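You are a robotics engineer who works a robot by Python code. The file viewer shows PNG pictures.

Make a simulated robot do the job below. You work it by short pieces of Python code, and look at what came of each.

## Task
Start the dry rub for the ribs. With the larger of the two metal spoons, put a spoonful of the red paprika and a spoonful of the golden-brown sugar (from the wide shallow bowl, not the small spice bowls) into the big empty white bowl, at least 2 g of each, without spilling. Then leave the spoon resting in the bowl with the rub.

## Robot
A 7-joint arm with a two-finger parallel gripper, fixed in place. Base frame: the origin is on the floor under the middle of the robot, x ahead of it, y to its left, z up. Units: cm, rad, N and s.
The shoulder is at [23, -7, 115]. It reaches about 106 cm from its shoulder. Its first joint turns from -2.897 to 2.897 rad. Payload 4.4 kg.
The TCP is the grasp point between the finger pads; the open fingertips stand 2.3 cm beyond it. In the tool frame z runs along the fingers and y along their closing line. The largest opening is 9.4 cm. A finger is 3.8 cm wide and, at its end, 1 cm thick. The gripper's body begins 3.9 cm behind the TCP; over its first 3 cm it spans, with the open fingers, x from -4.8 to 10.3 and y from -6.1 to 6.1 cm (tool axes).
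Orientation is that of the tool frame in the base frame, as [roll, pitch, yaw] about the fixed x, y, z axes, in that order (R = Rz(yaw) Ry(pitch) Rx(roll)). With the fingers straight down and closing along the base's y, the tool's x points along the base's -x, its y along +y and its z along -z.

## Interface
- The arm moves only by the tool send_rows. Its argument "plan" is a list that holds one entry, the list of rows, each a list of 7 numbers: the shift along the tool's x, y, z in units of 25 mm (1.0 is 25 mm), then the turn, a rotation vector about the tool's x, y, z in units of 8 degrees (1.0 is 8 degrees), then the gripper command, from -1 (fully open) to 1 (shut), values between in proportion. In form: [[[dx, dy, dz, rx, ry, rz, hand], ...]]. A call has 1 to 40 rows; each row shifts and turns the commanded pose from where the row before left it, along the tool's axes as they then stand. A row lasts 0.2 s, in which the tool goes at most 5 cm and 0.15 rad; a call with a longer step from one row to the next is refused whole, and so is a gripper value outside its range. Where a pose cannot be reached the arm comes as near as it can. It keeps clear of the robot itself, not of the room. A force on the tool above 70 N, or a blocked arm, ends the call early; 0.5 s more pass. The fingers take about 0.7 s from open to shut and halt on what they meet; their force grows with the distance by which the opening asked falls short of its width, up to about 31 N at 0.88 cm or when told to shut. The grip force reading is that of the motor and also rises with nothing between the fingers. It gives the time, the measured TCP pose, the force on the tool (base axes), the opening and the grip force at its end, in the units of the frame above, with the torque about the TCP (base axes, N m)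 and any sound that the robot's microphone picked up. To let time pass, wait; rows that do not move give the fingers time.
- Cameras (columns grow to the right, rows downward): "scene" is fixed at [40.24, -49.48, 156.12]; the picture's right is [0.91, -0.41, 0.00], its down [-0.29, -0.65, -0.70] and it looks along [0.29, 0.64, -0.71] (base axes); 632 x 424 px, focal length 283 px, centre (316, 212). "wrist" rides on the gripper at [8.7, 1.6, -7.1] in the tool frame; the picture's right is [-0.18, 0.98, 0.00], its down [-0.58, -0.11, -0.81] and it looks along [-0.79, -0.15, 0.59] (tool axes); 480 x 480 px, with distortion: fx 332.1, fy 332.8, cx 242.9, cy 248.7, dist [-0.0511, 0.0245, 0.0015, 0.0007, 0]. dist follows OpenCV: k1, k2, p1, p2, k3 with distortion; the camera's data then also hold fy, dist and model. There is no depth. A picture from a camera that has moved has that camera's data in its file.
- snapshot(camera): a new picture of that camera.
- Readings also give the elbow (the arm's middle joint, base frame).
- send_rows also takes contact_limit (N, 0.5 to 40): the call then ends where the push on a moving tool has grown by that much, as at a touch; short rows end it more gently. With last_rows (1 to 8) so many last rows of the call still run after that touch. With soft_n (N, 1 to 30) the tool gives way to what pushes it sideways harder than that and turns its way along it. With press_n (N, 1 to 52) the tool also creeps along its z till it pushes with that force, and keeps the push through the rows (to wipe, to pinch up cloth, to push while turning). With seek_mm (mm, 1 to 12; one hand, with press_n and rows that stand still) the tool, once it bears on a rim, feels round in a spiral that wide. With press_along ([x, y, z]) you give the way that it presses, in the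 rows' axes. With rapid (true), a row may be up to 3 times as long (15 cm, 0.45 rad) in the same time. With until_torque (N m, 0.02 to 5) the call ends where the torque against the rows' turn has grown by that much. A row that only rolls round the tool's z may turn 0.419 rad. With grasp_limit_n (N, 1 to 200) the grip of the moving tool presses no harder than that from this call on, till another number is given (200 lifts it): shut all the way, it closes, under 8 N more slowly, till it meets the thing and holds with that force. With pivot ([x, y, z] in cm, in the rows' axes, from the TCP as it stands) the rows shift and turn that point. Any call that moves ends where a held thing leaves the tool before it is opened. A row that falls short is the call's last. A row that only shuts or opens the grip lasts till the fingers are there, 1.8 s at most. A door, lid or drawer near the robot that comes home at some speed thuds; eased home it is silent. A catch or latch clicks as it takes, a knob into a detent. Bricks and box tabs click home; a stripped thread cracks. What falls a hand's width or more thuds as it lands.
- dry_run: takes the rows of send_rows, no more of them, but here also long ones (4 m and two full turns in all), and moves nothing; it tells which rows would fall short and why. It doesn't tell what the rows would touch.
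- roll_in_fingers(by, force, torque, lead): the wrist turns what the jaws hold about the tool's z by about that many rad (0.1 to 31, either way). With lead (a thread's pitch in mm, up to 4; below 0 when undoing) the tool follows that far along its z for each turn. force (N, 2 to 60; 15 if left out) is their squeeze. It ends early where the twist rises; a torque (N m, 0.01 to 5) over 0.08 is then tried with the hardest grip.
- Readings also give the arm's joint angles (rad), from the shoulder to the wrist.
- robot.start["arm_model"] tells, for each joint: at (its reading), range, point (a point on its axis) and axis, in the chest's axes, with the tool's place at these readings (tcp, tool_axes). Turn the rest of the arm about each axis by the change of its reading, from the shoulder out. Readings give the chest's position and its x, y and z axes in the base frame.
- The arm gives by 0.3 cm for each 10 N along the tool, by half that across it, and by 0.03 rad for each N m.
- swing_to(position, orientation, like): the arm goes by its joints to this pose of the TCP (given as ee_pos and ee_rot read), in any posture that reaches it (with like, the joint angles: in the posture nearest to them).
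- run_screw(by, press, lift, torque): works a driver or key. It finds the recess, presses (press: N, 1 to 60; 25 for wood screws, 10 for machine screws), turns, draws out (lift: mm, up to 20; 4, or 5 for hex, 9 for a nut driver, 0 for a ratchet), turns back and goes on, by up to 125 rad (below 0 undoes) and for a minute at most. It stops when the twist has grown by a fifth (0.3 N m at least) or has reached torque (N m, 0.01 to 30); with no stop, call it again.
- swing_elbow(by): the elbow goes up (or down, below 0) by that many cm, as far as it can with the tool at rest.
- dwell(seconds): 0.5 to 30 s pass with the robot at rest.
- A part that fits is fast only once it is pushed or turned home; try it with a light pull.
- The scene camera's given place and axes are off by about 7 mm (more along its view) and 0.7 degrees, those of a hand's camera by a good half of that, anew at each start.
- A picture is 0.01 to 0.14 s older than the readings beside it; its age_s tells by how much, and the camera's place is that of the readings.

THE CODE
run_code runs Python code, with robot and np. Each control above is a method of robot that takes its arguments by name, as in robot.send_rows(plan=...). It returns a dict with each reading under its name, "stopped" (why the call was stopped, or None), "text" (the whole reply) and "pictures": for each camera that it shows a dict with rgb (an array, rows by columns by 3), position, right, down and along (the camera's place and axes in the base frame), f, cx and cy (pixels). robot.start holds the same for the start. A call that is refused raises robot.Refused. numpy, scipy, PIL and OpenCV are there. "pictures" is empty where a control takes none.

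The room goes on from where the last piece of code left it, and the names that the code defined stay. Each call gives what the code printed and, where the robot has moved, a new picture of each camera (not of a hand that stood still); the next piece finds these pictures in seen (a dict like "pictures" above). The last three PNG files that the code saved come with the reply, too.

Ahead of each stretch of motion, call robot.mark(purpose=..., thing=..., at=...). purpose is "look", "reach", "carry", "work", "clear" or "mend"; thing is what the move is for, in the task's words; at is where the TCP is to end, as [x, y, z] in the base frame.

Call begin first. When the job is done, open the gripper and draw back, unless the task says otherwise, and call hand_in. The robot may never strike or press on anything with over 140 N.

Request:
begin()

```text
The code runs in /workdir/runs/start0.
time_s: 0.0
ee_pos: [38.58, 23.25, 129.29]
ee_rot: [-3.141, 0.0, -3.141]
wrist_force: [-0.3, 0.5, 0.0]
moment: [-0.01, -0.02, 0.0]
width: 9.4
gripper_force: 0.0
joint angles: [-1.059, -0.197, 0.035, 2.225, 0.007, 1.114, 1.091]
elbow: [20.45, -11.18, 161.51]
chest position: [23.15, -0.13, 114.89]
chest axes: [[1.0, 0.0004, -0.0009], [-0.0004, 1.0, 0.0], [0.0009, 0.0, 1.0]]
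at 0 s; pictures: scene, wrist
```

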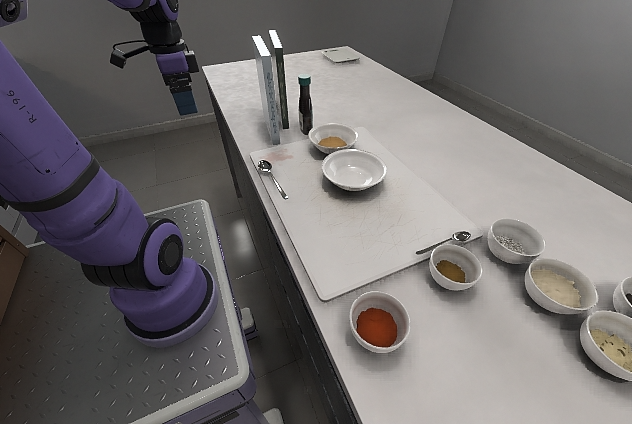

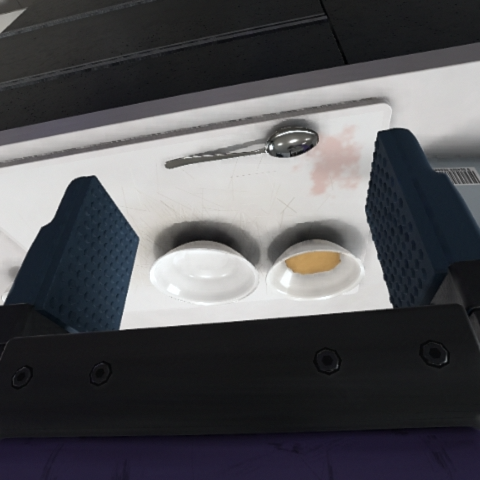

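```python
import json
from PIL import Image
s=robot.start
for k,v in s.items():
    if k not in('pictures','text'): print(k,v)
for c,p in s['pictures'].items():
    print(c,{k:v for k,v in p.items() if k!='rgb'})
def up(img,box,f,name):
    im=Image.fromarray(img).crop(box); im=im.resize((int(im.width*f),int(im.height*f)),Image.LANCZOS); im.save(name)
up(s['pictures']['scene']['rgb'],(0,0,632,424),2.5,'a.png')
up(s['pictures']['scene']['rgb'],(230,100,410,220),7,'b.png')
up(s['pictures']['wrist']['rgb'],(0,0,480,480),2.5,'c.png')
print([m for m in dir(robot) if not m.startswith('_')])
```

```text
stopped None
time_s 0.0
ee_pos [38.58, 23.25, 129.29]
ee_rot [-3.141, 0.0, -3.141]
wrist_force [-0.3, 0.5, 0.0]
moment [-0.01, -0.02, 0.0]
width 9.4
gripper_force 0.0
joint angles [-1.059, -0.197, 0.035, 2.225, 0.007, 1.114, 1.091]
elbow [20.45, -11.18, 161.51]
chest position [23.15, -0.13, 114.89]
chest axes [[1.0, 0.0004, -0.0009], [-0.0004, 1.0, 0.0], [0.0009, 0.0, 1.0]]
arm_model {'at': [-1.06011, -0.19705, 0.03508, 2.22547, 0.00768, 1.11317, 1.09066], 'range': [[-2.86234, 2.86234], [-1.46608, 2.05949], [-2.56563, 2.56563], [0.03491, 2.56563], [-2.86234, 2.86234], [-2.00713, 2.00713], [-3.00197, 3.00197]], 'point': [[-0.09, -7.0, -15.95], [-0.1, -7.0, 0.05], [-1.45, -9.39, 13.77], [-2.73, -11.31, 46.6], [3.58, 0.88, 44.51], [15.24, 23.26, 32.09], [15.24, 23.26, 25.09]], 'axis': [[0.0009, 0.0, -1.0], [-0.8724, 0.4888, -0.0008], [-0.0965, -0.1707, 0.9806], [-0.8887, 0.4585, -0.0076], [0.4144, 0.7958, -0.4416], [-0.8871, 0.4615, -0.0008], [0.0008, -0.0001, -1.0]], 'slides': [False, False, False, False, False, False, False], 'tcp': [15.25, 23.26, 14.39], 'tool_axes': [[-1.0, -0.0004, -0.0008], [-0.0004, 1.0, -0.0001], [0.0008, -0.0001, -1.0]]}
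scene {'position': array([ 40.24, -49.48, 156.12]), 'right': array([ 0.9117, -0.4108,  0.    ]), 'down': array([-0.2927, -0.6496, -0.7017]), 'along': array([ 0.2882,  0.6397, -0.7125]), 'f': 283.0, 'cx': 316.0, 'cy': 212.0, 'age_s': 0.033}
wrist {'position': array([ 29.77,  24.95, 136.31]), 'right': array([ 1.845e-01,  9.829e-01, -4.000e-04]), 'down': array([ 0.581 , -0.1088,  0.8066]), 'along': array([ 0.7927, -0.149 , -0.5911]), 'f': 332.1, 'cx': 242.9, 'cy': 248.7, 'fy': 332.8, 'dist': array([-0.0511,  0.0245,  0.0015,  0.0007,  0.    ]), 'model': 'radial', 'age_s': 0.03}
['Refused', 'start']
at 0 s; pictures: a.png, b.png, c.png
```

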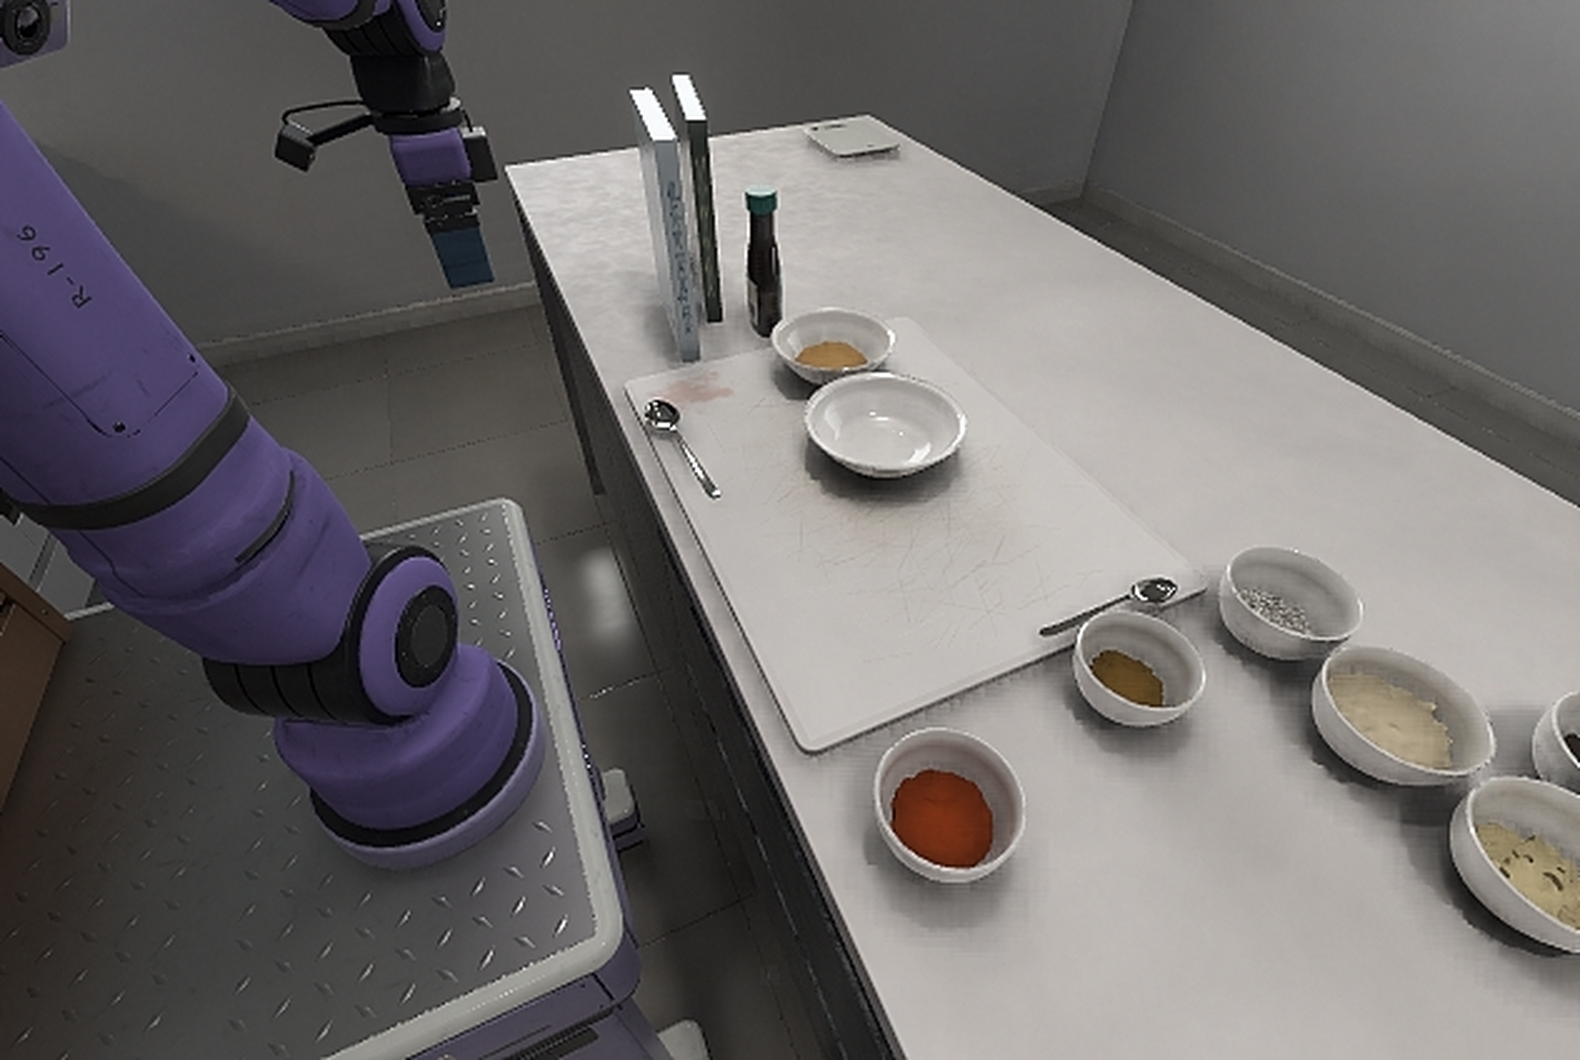

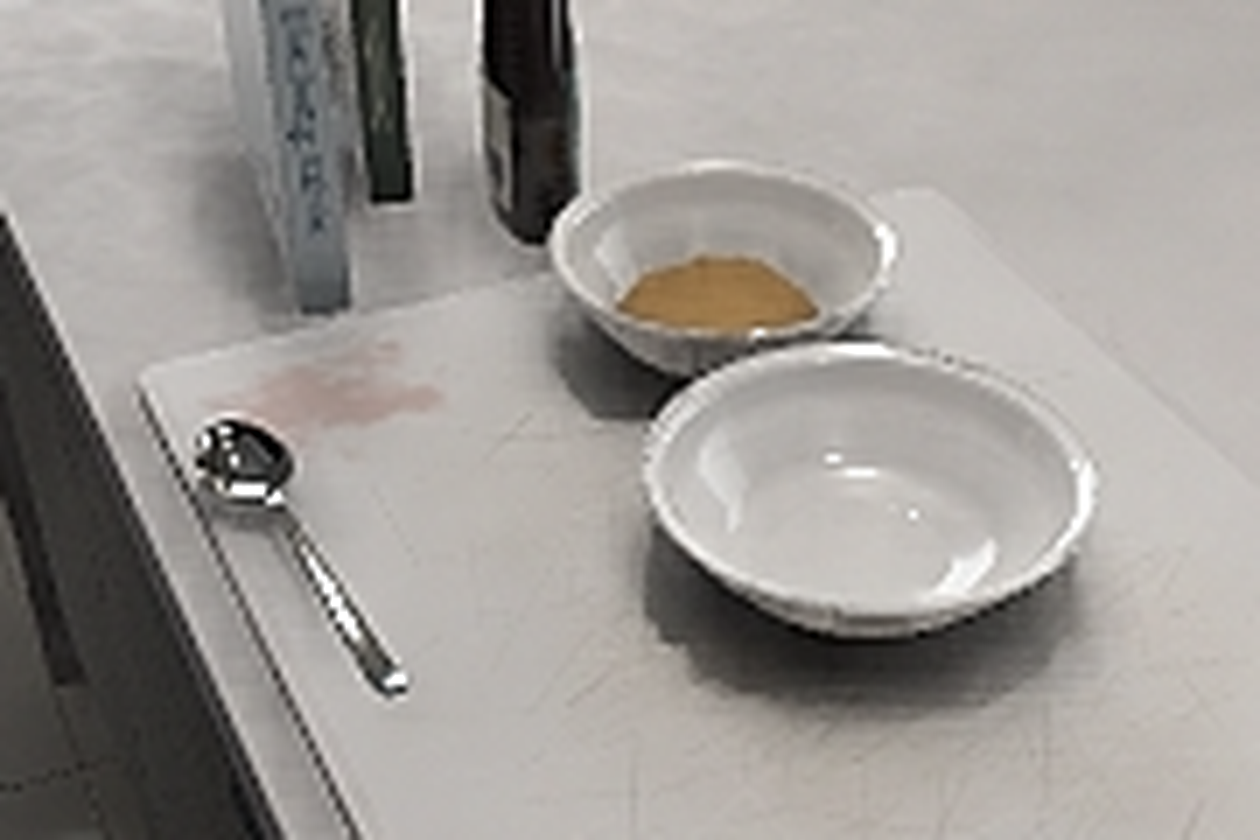

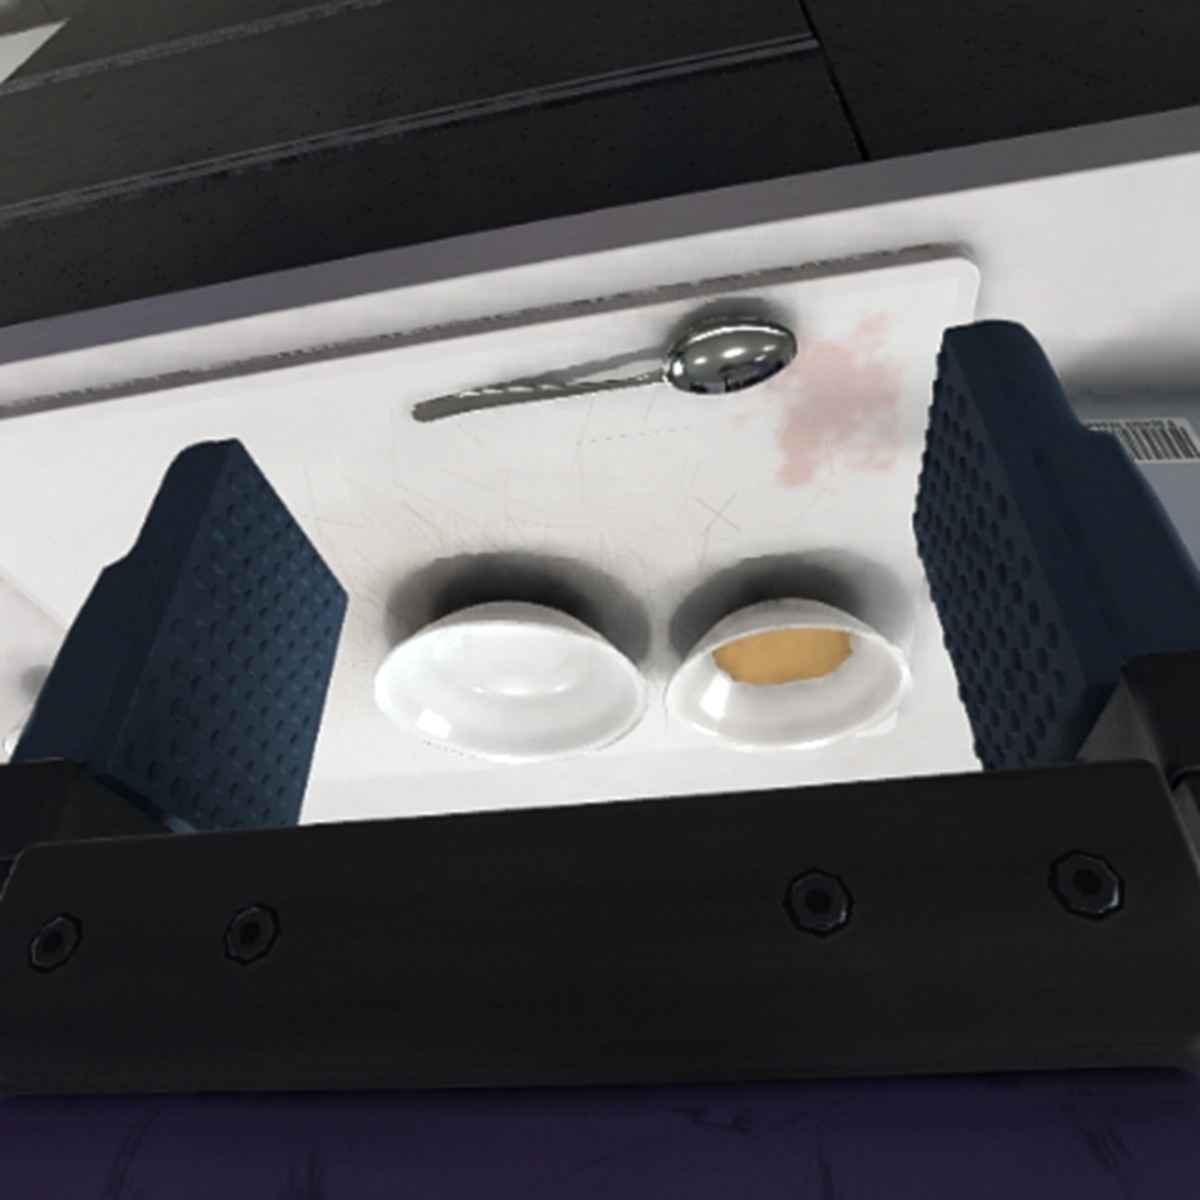

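```python
import cv2
from scipy.spatial.transform import Rotation as Rot
from scipy.optimize import least_squares
np.set_printoptions(precision=3,suppress=True,linewidth=150)
def ray(p,uv):
    uv=np.array(uv,float)
    if 'dist' in p:
        K=np.array([[p['f'],0,p['cx']],[0,p['fy'],p['cy']],[0,0,1]])
        x,y=cv2.undistortPoints(uv.reshape(1,1,2),K,np.array(p['dist'])).ravel()
    else:
        x=(uv[0]-p['cx'])/p['f'];y=(uv[1]-p['cy'])/p['f']
    d=np.array(p['along'])+x*np.array(p['right'])+y*np.array(p['down'])
    return np.array(p['position']),d/np.linalg.norm(d)
def proj(p,X):
    X=np.atleast_2d(np.array(X,float))-np.array(p['position'])
    c=np.stack([X@p['right'],X@p['down'],X@p['along']],1)
    if 'dist' in p:
        K=np.array([[p['f'],0,p['cx']],[0,p['fy'],p['cy']],[0,0,1]])
        return cv2.projectPoints(c,np.zeros(3),np.zeros(3),K,np.array(p['dist']))[0].reshape(-1,2)
    return np.stack([p['cx']+p['f']*c[:,0]/c[:,2],p['cy']+p['f']*c[:,1]/c[:,2]],1)
def onz(p,uv,z):
    o,d=ray(p,uv);return o+d*(z-o[2])/d[2]
def tri(*obs):
    A=np.zeros((3,3));b=np.zeros(3);rs=[]
    for p,uv in obs:
        o,d=ray(p,uv);M=np.eye(3)-np.outer(d,d);A+=M;b+=M@o;rs.append((o,M))
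    X=np.linalg.solve(A,b);return X,[round(float(np.linalg.norm(M@(X-o))),2) for o,M in rs]
S0=s['pictures']['scene'];W0=s['pictures']['wrist']
print('handle end',tri((S0,(286.7,198.3)),(W0,(164.5,164.5))))
print('tip',tri((S0,(262,159.5)),(W0,(318.5,137.5))))
print('neck',tri((S0,(269.5,171.5)),(W0,(266,150))))
print('board corner',tri((S0,(249.5,152.5)),(W0,(390,103.5))))
up(S0['rgb'],(330,200,560,370),6,'a.png')
up(W0['rgb'],(140,100,400,320),5,'b.png')
```

```text
handle end (array([ 57.106,   8.953, 100.403]), [0.22, 0.22])
tip (array([ 56.033,  29.623, 101.076]), [0.15, 0.15])
neck (array([ 56.615,  22.886, 100.84 ]), [0.1, 0.1])
board corner (array([53.854, 38.289, 99.294]), [0.02, 0.02])
at 0 s; pictures: a.png, b.png
```

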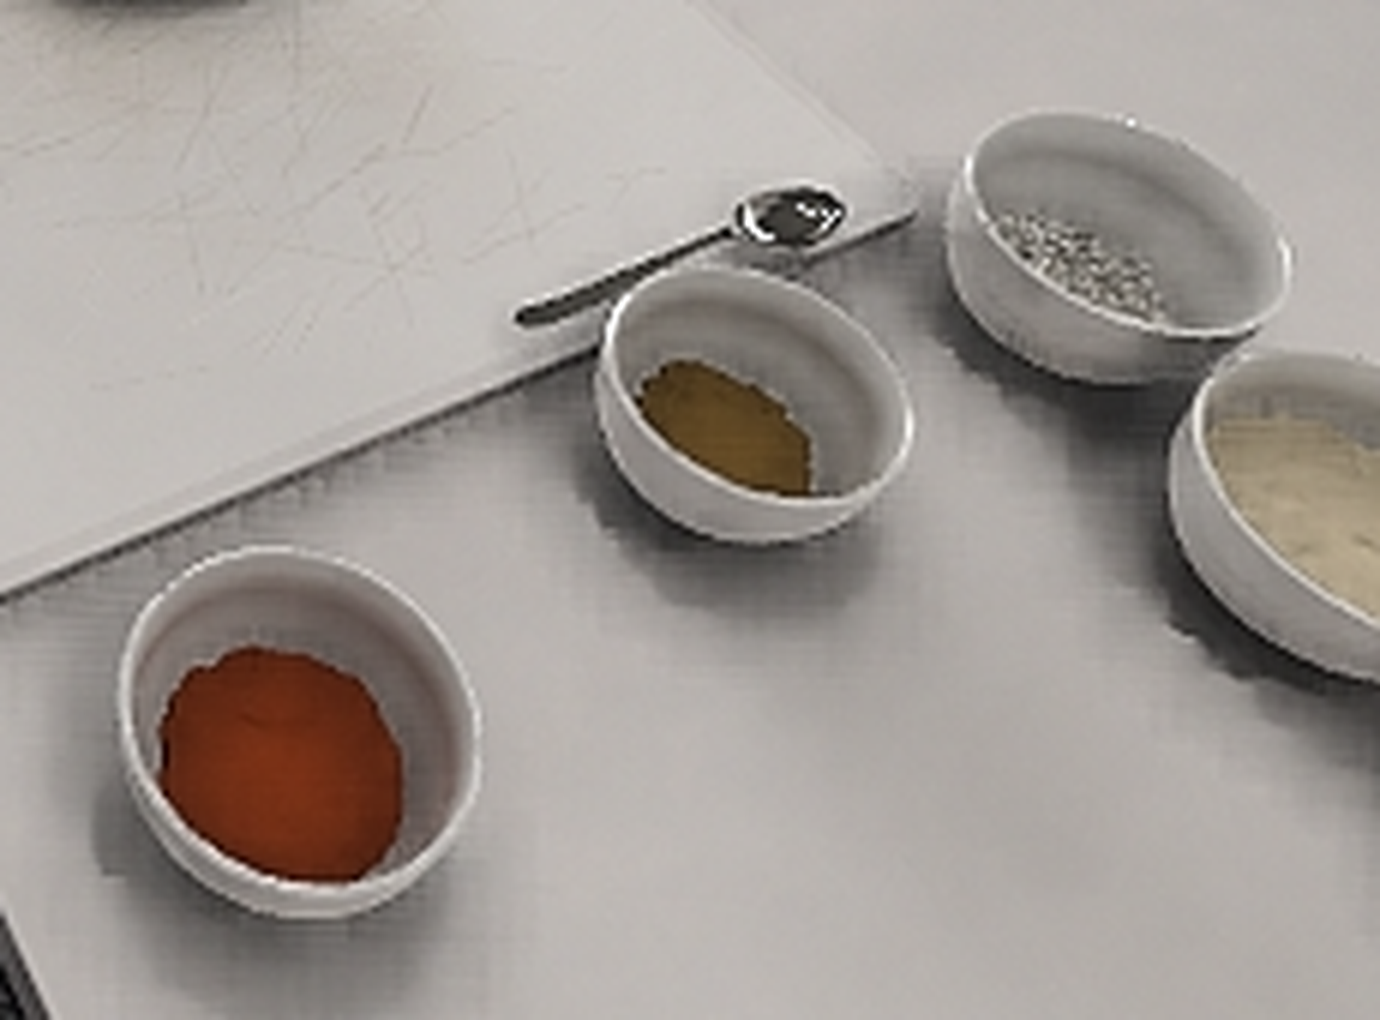

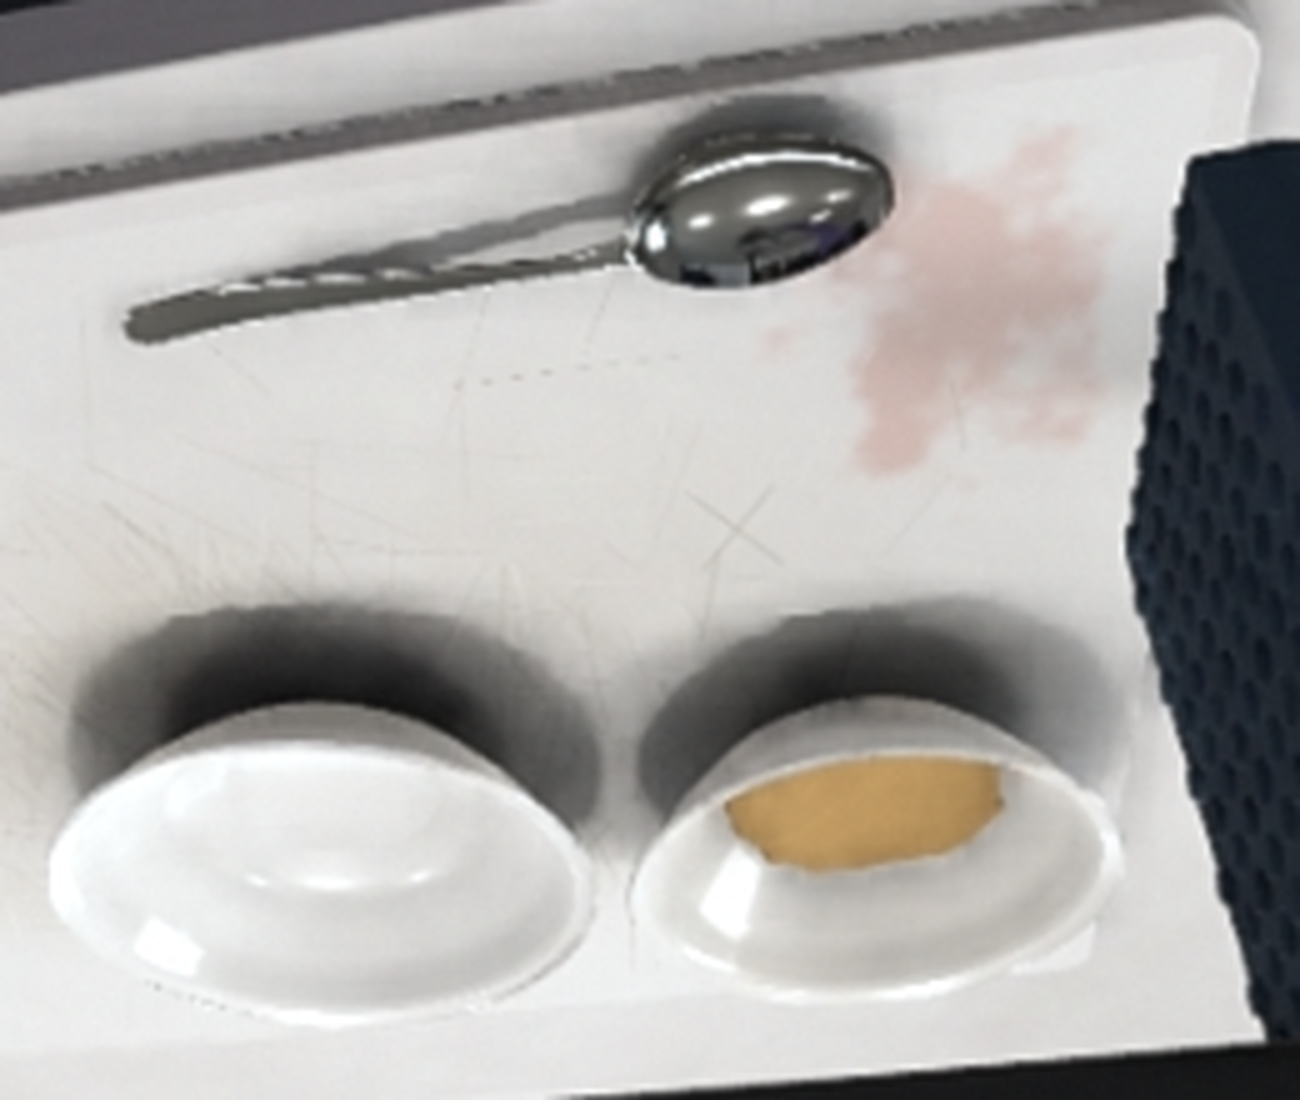

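```python
a=onz(S0,(330+515/6,200+318/6),100);b=onz(S0,(330+846/6,200+205/6),100.8);print(a,b,np.linalg.norm(a-b))
def fitcirc(obs,x0,fixz=None):
    def res(q):
        z=q[3] if fixz is None else fixz
        r=[]
        for p,pts in obs:
            t=np.linspace(0,2*np.pi,1500)
            C=proj(p,np.stack([q[0]+q[2]*np.cos(t),q[1]+q[2]*np.sin(t),z+0*t],1))
            for uv in pts:
                X=onz(p,uv,z);sg=np.sign(np.hypot(X[0]-q[0],X[1]-q[1])-q[2])
                d=np.linalg.norm(C-uv,axis=1);i=d.argmin();tt=C[(i+1)%1499]-C[i-1 if i else -2];tt/=np.linalg.norm(tt)
                e=np.array(uv)-C[i]
                r.append(sg*abs(e[0]*tt[1]-e[1]*tt[0]))
        return r
    o=least_squares(res,x0,diff_step=1e-4);return o.x,np.std(o.fun)
def cv(pts,x,y,f): return np.array(pts)/f+[x,y]-0.5
bigS=cv([(643,470),(690,392),(770,353),(860,341),(960,358),(1050,410),(1097,490),(1060,568),(980,608),(880,620),(770,597),(680,540)],230,100,7)
bigW=cv([(50,880),(90,808),(200,757),(320,740),(450,757),(550,812),(596,890),(560,962),(470,1008),(340,1027),(200,1002),(100,950)],140,100,5)
print('big',fitcirc([(S0,bigS),(W0,bigW)],[75,8,9,105]))
sugS=cv([(550,250),(590,195),(660,167),(730,160),(810,172),(875,208),(899,252),(870,303),(800,333),(720,340),(630,322),(572,290)],230,100,7)
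sugW=cv([(632,900),(670,835),(760,775),(880,750),(990,755),(1080,790),(1122,855),(1080,925),(980,980),(850,1003),(740,992),(660,955)],140,100,5)
print('sug',fitcirc([(S0,sugS),(W0,sugW)],[75,28,8,105]))
papS=cv([(118,700),(140,615),(200,562),(280,545),(370,570),(445,635),(482,740),(455,830),(390,885),(310,900),(220,868),(150,795)],330,200,6)
for z in (103,104,105,106): print('pap',z,fitcirc([(S0,papS)],[60,-30,5,105],z))
for uv in [(324.5,300),(482,234),(362,127),(249.5,152.5)]: print(onz(S0,uv,99.5))
for uv in [(360,423),(202.5,66.5),(347,46)]: print(onz(S0,uv,98.5))
for uv in [(277,144),(286,128),(306,134)]: print(onz(S0,uv,98.5))
```

```text
[ 79.352 -21.862 100.   ] [ 95.355 -23.255 100.8  ] 16.08340093031231
big (array([ 78.965,   8.757,   9.657, 105.531]), np.float64(0.6463084098828549))
sug (array([ 81.811,  28.003,   8.526, 105.532]), np.float64(0.6567931351676828))
pap 103 (array([ 61.093, -32.804,   5.769, 105.   ]), np.float64(0.2927097996542445))
pap 104 (array([ 60.701, -33.118,   5.661, 105.   ]), np.float64(0.2926924375041186))
pap 105 (array([ 60.308, -33.432,   5.552, 105.   ]), np.float64(0.29270267560438407))
pap 106 (array([ 59.916, -33.746,   5.444, 105.   ]), np.float64(0.29269925516567885))
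[ 53.902 -23.602  99.5  ]
[ 99.309 -23.775  99.5  ]
[99.406 37.19  99.5  ]
[53.82  37.991 99.5  ]
[ 50.112 -45.213  98.5  ]
[ 52.205 137.016  98.5  ]
[147.429 137.365  98.5  ]
[64.912 40.823 98.5  ]
[72.058 50.632 98.5  ]
[77.609 43.012 98.5  ]
at 0 s; pictures: none, as the robot has not moved
```

```python
from scipy.spatial.transform import Slerp
from scipy.interpolate import CubicSpline, PchipInterpolator
last=dict(s)
def pose(r=None):
    r=r or last
    return np.array(r['ee_pos'],float),Rot.from_euler('xyz',r['ee_rot']).as_matrix()
R0=np.diag([-1.,1,-1])
def Rt(head,lean,roll=0):
    # head: azimuth of tool -x (deg); lean>0: tool -x pitches down; roll about the heading axis
    return Rot.from_euler('ZYX',[head,lean,roll],degrees=True).as_matrix()@R0
def rows_from(poses,start=None):
    p,R=start or pose();rows=[]
    for q,Q,g in poses:
        d=R.T@(q-p)/2.5;r=Rot.from_matrix(R.T@Q).as_rotvec()/np.radians(8)
        rows.append([float(v) for v in (*d,*r,g)]);p,R=q,Q
    return rows
def ease(n):
    t=np.arange(1,n+1)/n;return (1-np.cos(np.pi*t))/2
def line(a,b,n,g0,g1=None):
    g1=g0 if g1 is None else g1
    sl=Slerp([0,1],Rot.from_matrix([a[1],b[1]]))
    return [(a[0]+(b[0]-a[0])*u,sl(min(u,1)).as_matrix(),g0+(g1-g0)*u) for u in ease(n)]
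log=[]
def go(poses,**kw):
    global last
    r=robot.send_rows(plan=[rows_from(poses)],**kw);last=r;log.append(r)
    print(r['text'])
    p,R=pose();print('err',p-poses[-1][0],np.degrees(Rot.from_matrix(poses[-1][1].T@R).as_rotvec()))
    return r
p,R=pose()
for uv,y in [((378,131),4.7),((365,209),4.7),((94,176),-4.7),((139,239),-4.7)]:
    o,d=ray(W0,uv);o=R.T@(o-p);d=R.T@d;print(o+d*(y-o[1])/d[1])
print('cam in tool',R.T@(W0['position']-p))
A=(np.array([57,7,110.5]),Rt(92,0))
print(robot.dry_run(plan=[rows_from(line(pose(),A,18,-1))])['text'])
for h in (90,60,45):
    hv=np.array([np.cos(np.radians(h)),np.sin(np.radians(h)),0])
    c=np.array([60.3,-33.4,0])
    P=[(A[0],A[1],-1),(np.array([57,13,102.]),Rt(92,-10),1),(c-13*hv+[0,0,113],Rt(h,-10),1),(c-6*hv+[0,0,115],Rt(h,55),1)]
    print(h,robot.dry_run(plan=[rows_from(P)])['text'])
```

```text
[2.104 4.7   1.921]
[-1.604  4.7    2.037]
[ 2.314 -4.7    1.606]
[-1.28  -4.7    1.629]
cam in tool [ 8.809  1.701 -7.021]
every row is in reach
90 every row is in reach
60 would fall short: row 3 (row 3: joint 4 at its end (1 is at the shoulder); short by 41.6 cm and 0.384 rad; another posture of the arm reaches the last pose)
45 would fall short: row 3 (row 3: joint 4 at its end (1 is at the shoulder); short by 45.9 cm and 0.663 rad; another posture of the arm reaches the last pose)
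at 0 s; pictures: scene, wrist
```

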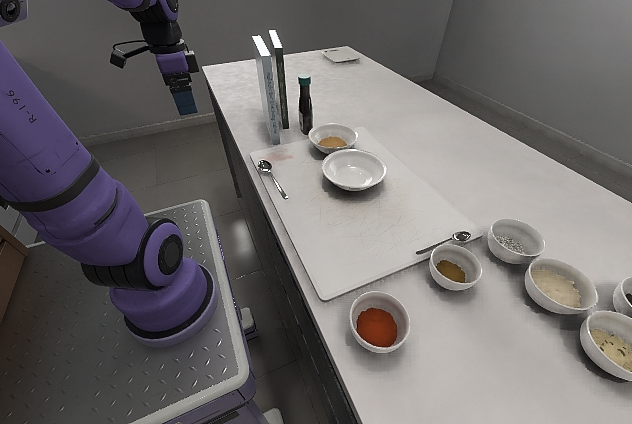

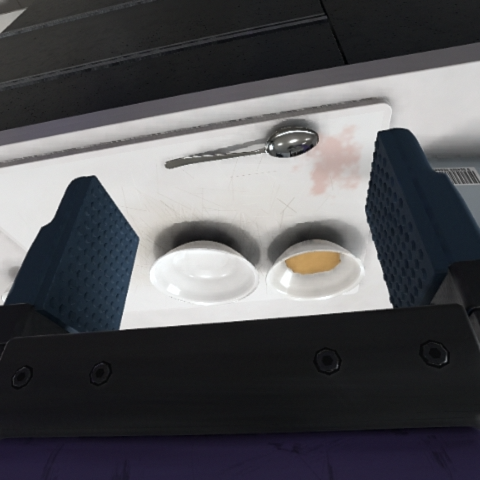

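```python
robot.mark(purpose='reach',thing='larger metal spoon',at=[57,13,102])
r=go(line(pose(),(np.array([57,7.5,110.5]),Rt(92,0)),19,-1))
```

```text
time_s: 4.8
ee_pos: [56.7, 7.46, 110.59]
ee_rot: [3.136, -0.001, -1.54]
wrist_force: [0.4, -1.0, -0.4]
moment: [-0.02, 0.01, -0.03]
width: 9.4
gripper_force: 0.1
joint angles: [-0.771, 0.145, -0.389, 2.426, 0.101, 0.586, -1.299]
elbow: [31.84, -0.95, 160.66]
joints allow a turn about the tool's z of: [5.061, -1.745]
chest position: [23.17, -0.15, 114.89]
chest axes: [[1.0, 0.0, -0.001], [0.0, 1.0, 0.0001], [0.001, -0.0001, 1.0]]
err [-0.3  -0.04  0.09] [-0.321  0.057  0.236]
at 5 s; pictures: scene, wrist
```

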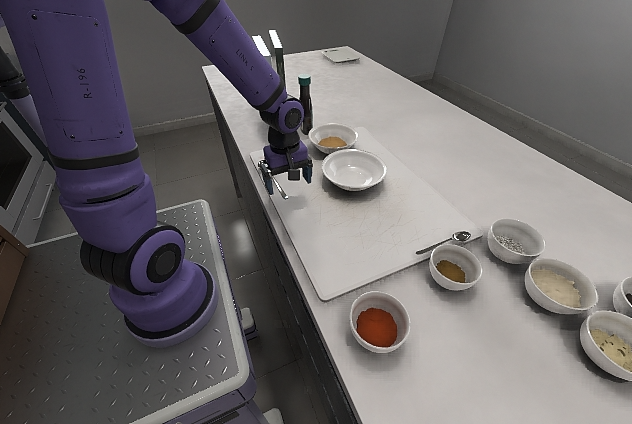

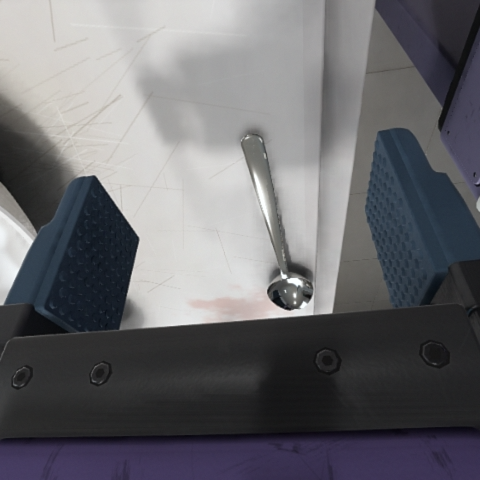

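```python
S1,W1=seen['scene'],seen['wrist'];P1=pose()
print({k:v for k,v in W1.items() if k!='rgb'})
up(W1['rgb'],(200,120,340,330),6,'a.png')
up(W0['rgb'],(155,115,335,180),9,'b.png')
up(S1['rgb'],(240,120,340,210),11,'c.png')
```

```text
{'position': array([ 55.31,  -1.33, 117.58]), 'right': array([-0.988,  0.156,  0.004]), 'down': array([0.095, 0.584, 0.806]), 'along': array([ 0.123,  0.797, -0.592]), 'f': 332.1, 'cx': 242.9, 'cy': 248.7, 'fy': 332.8, 'dist': array([-0.051,  0.025,  0.002,  0.001,  0.   ]), 'model': 'radial', 'age_s': 0.024}
at 5 s; pictures: a.png, b.png, c.png
```

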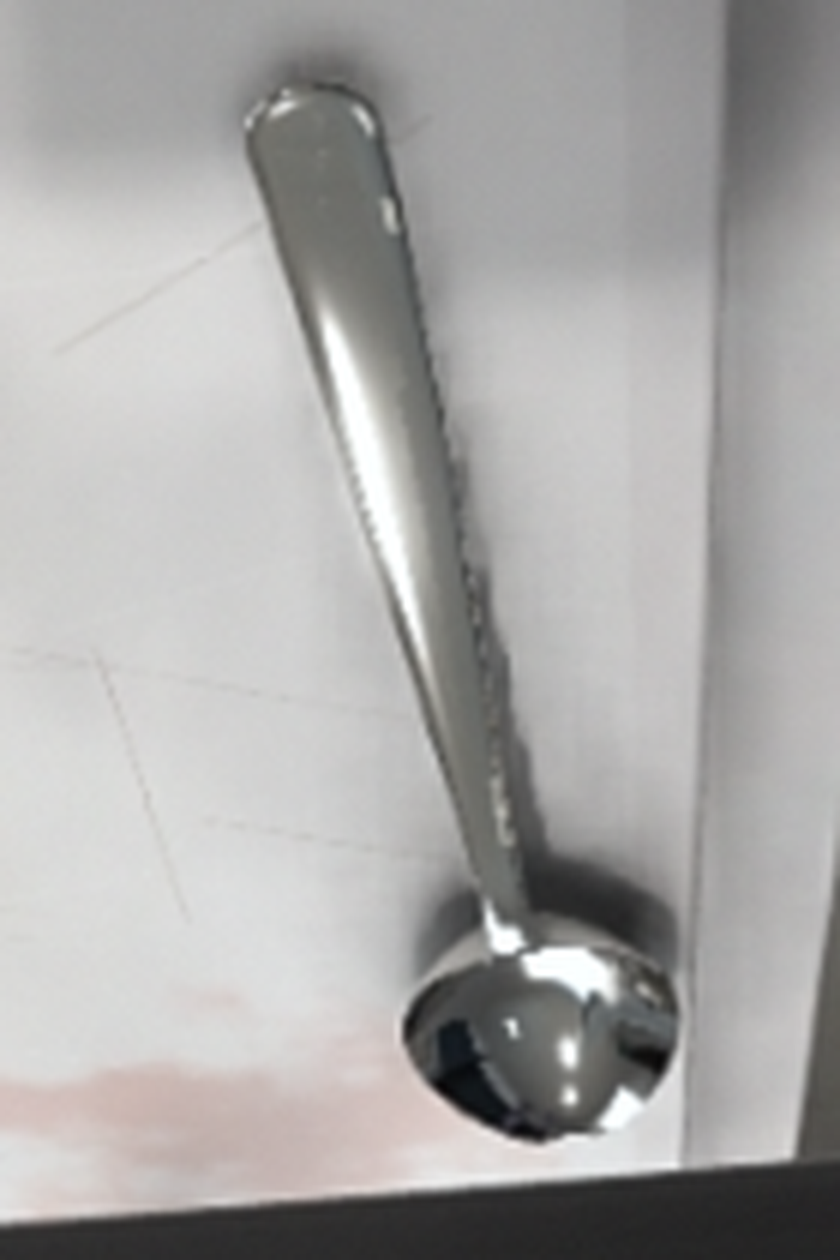

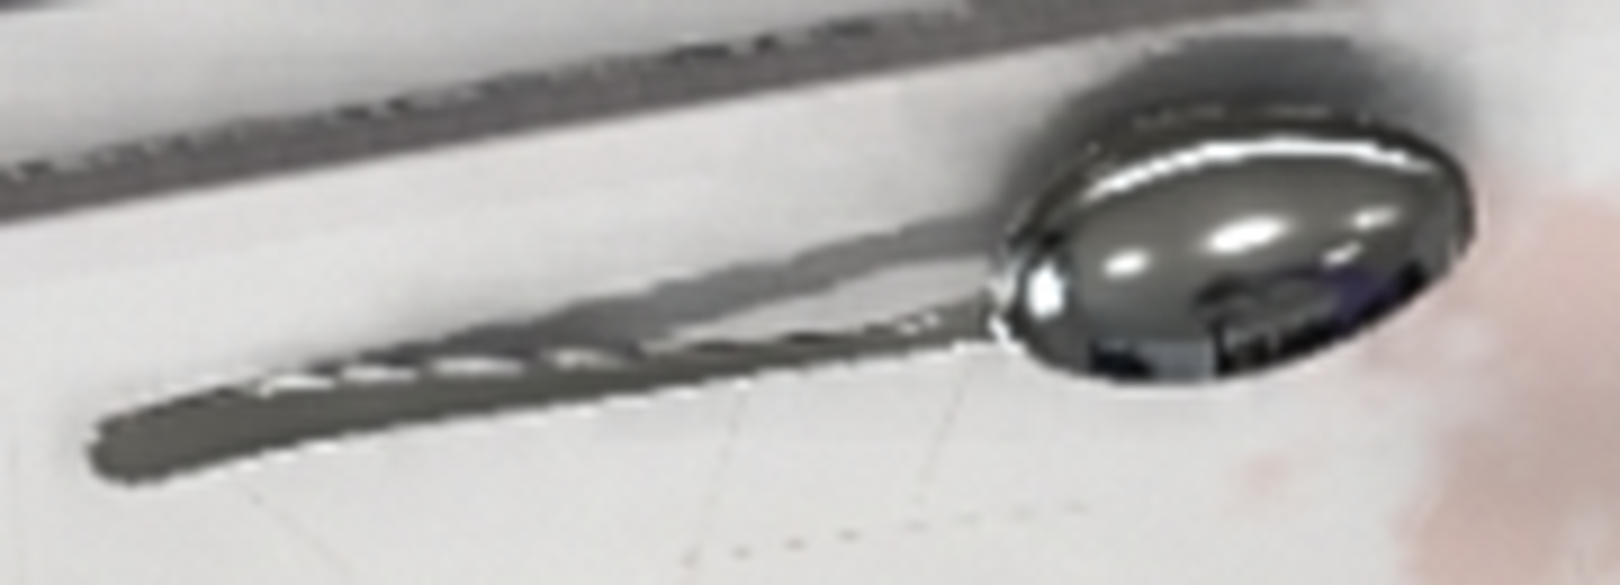

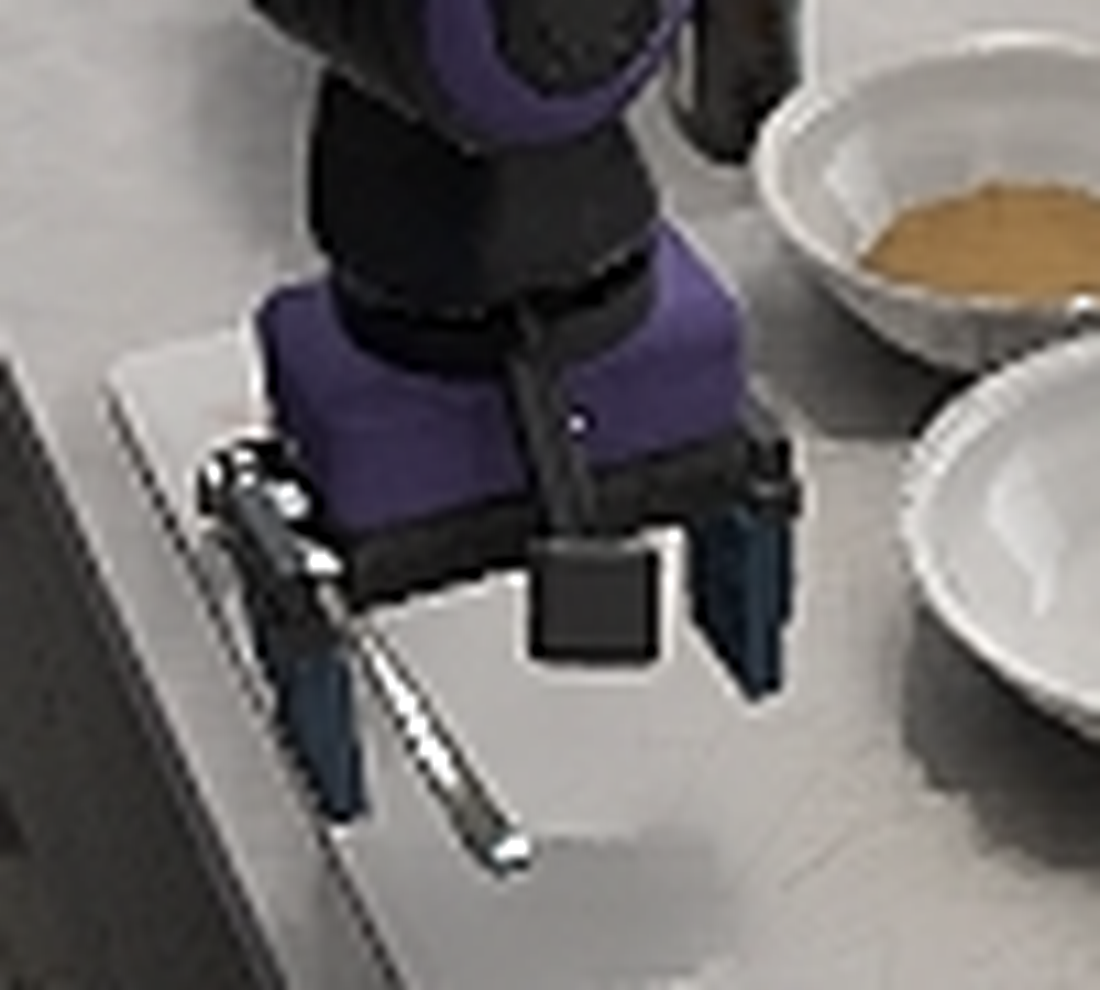

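```python
def ortho(p,x0,x1,y0,y1,z,res=0.04):
    ys=np.arange(y1,y0,-res);xs=np.arange(x0,x1,res)
    X,Y=np.meshgrid(xs,ys)
    uv=proj(p,np.stack([X.ravel(),Y.ravel(),z+0*X.ravel()],1)).astype(np.float32)
    return cv2.remap(p['rgb'],uv[:,0].reshape(X.shape),uv[:,1].reshape(X.shape),cv2.INTER_CUBIC)
def hp(im,sg=6,k=6):
    g=cv2.cvtColor(im,cv2.COLOR_RGB2GRAY).astype(float);return np.clip(128+k*(g-cv2.GaussianBlur(g,(0,0),sg)),0,255).astype(np.uint8)
a=ortho(W0,50,75,2,34,99.5);b=ortho(W1,50,75,2,34,99.5)
Image.fromarray(np.hstack([hp(a),hp(b)])).save('a.png')
def gam(im,g=0.5): return (255*(im/255.)**g).astype(np.uint8)
L=Image.fromarray(gam(W1['rgb'])).crop((20,160,160,340)).resize((840,1080),Image.LANCZOS)
Rr=Image.fromarray(gam(W0['rgb'])).crop((340,115,480,295)).resize((840,1080),Image.LANCZOS)
Image.fromarray(np.hstack([L,Rr])).save('b.png')
up(gam(S0['rgb']),(150,50,220,125),12,'c.png')
```

```text
at 5 s; pictures: a.png, b.png, c.png
```

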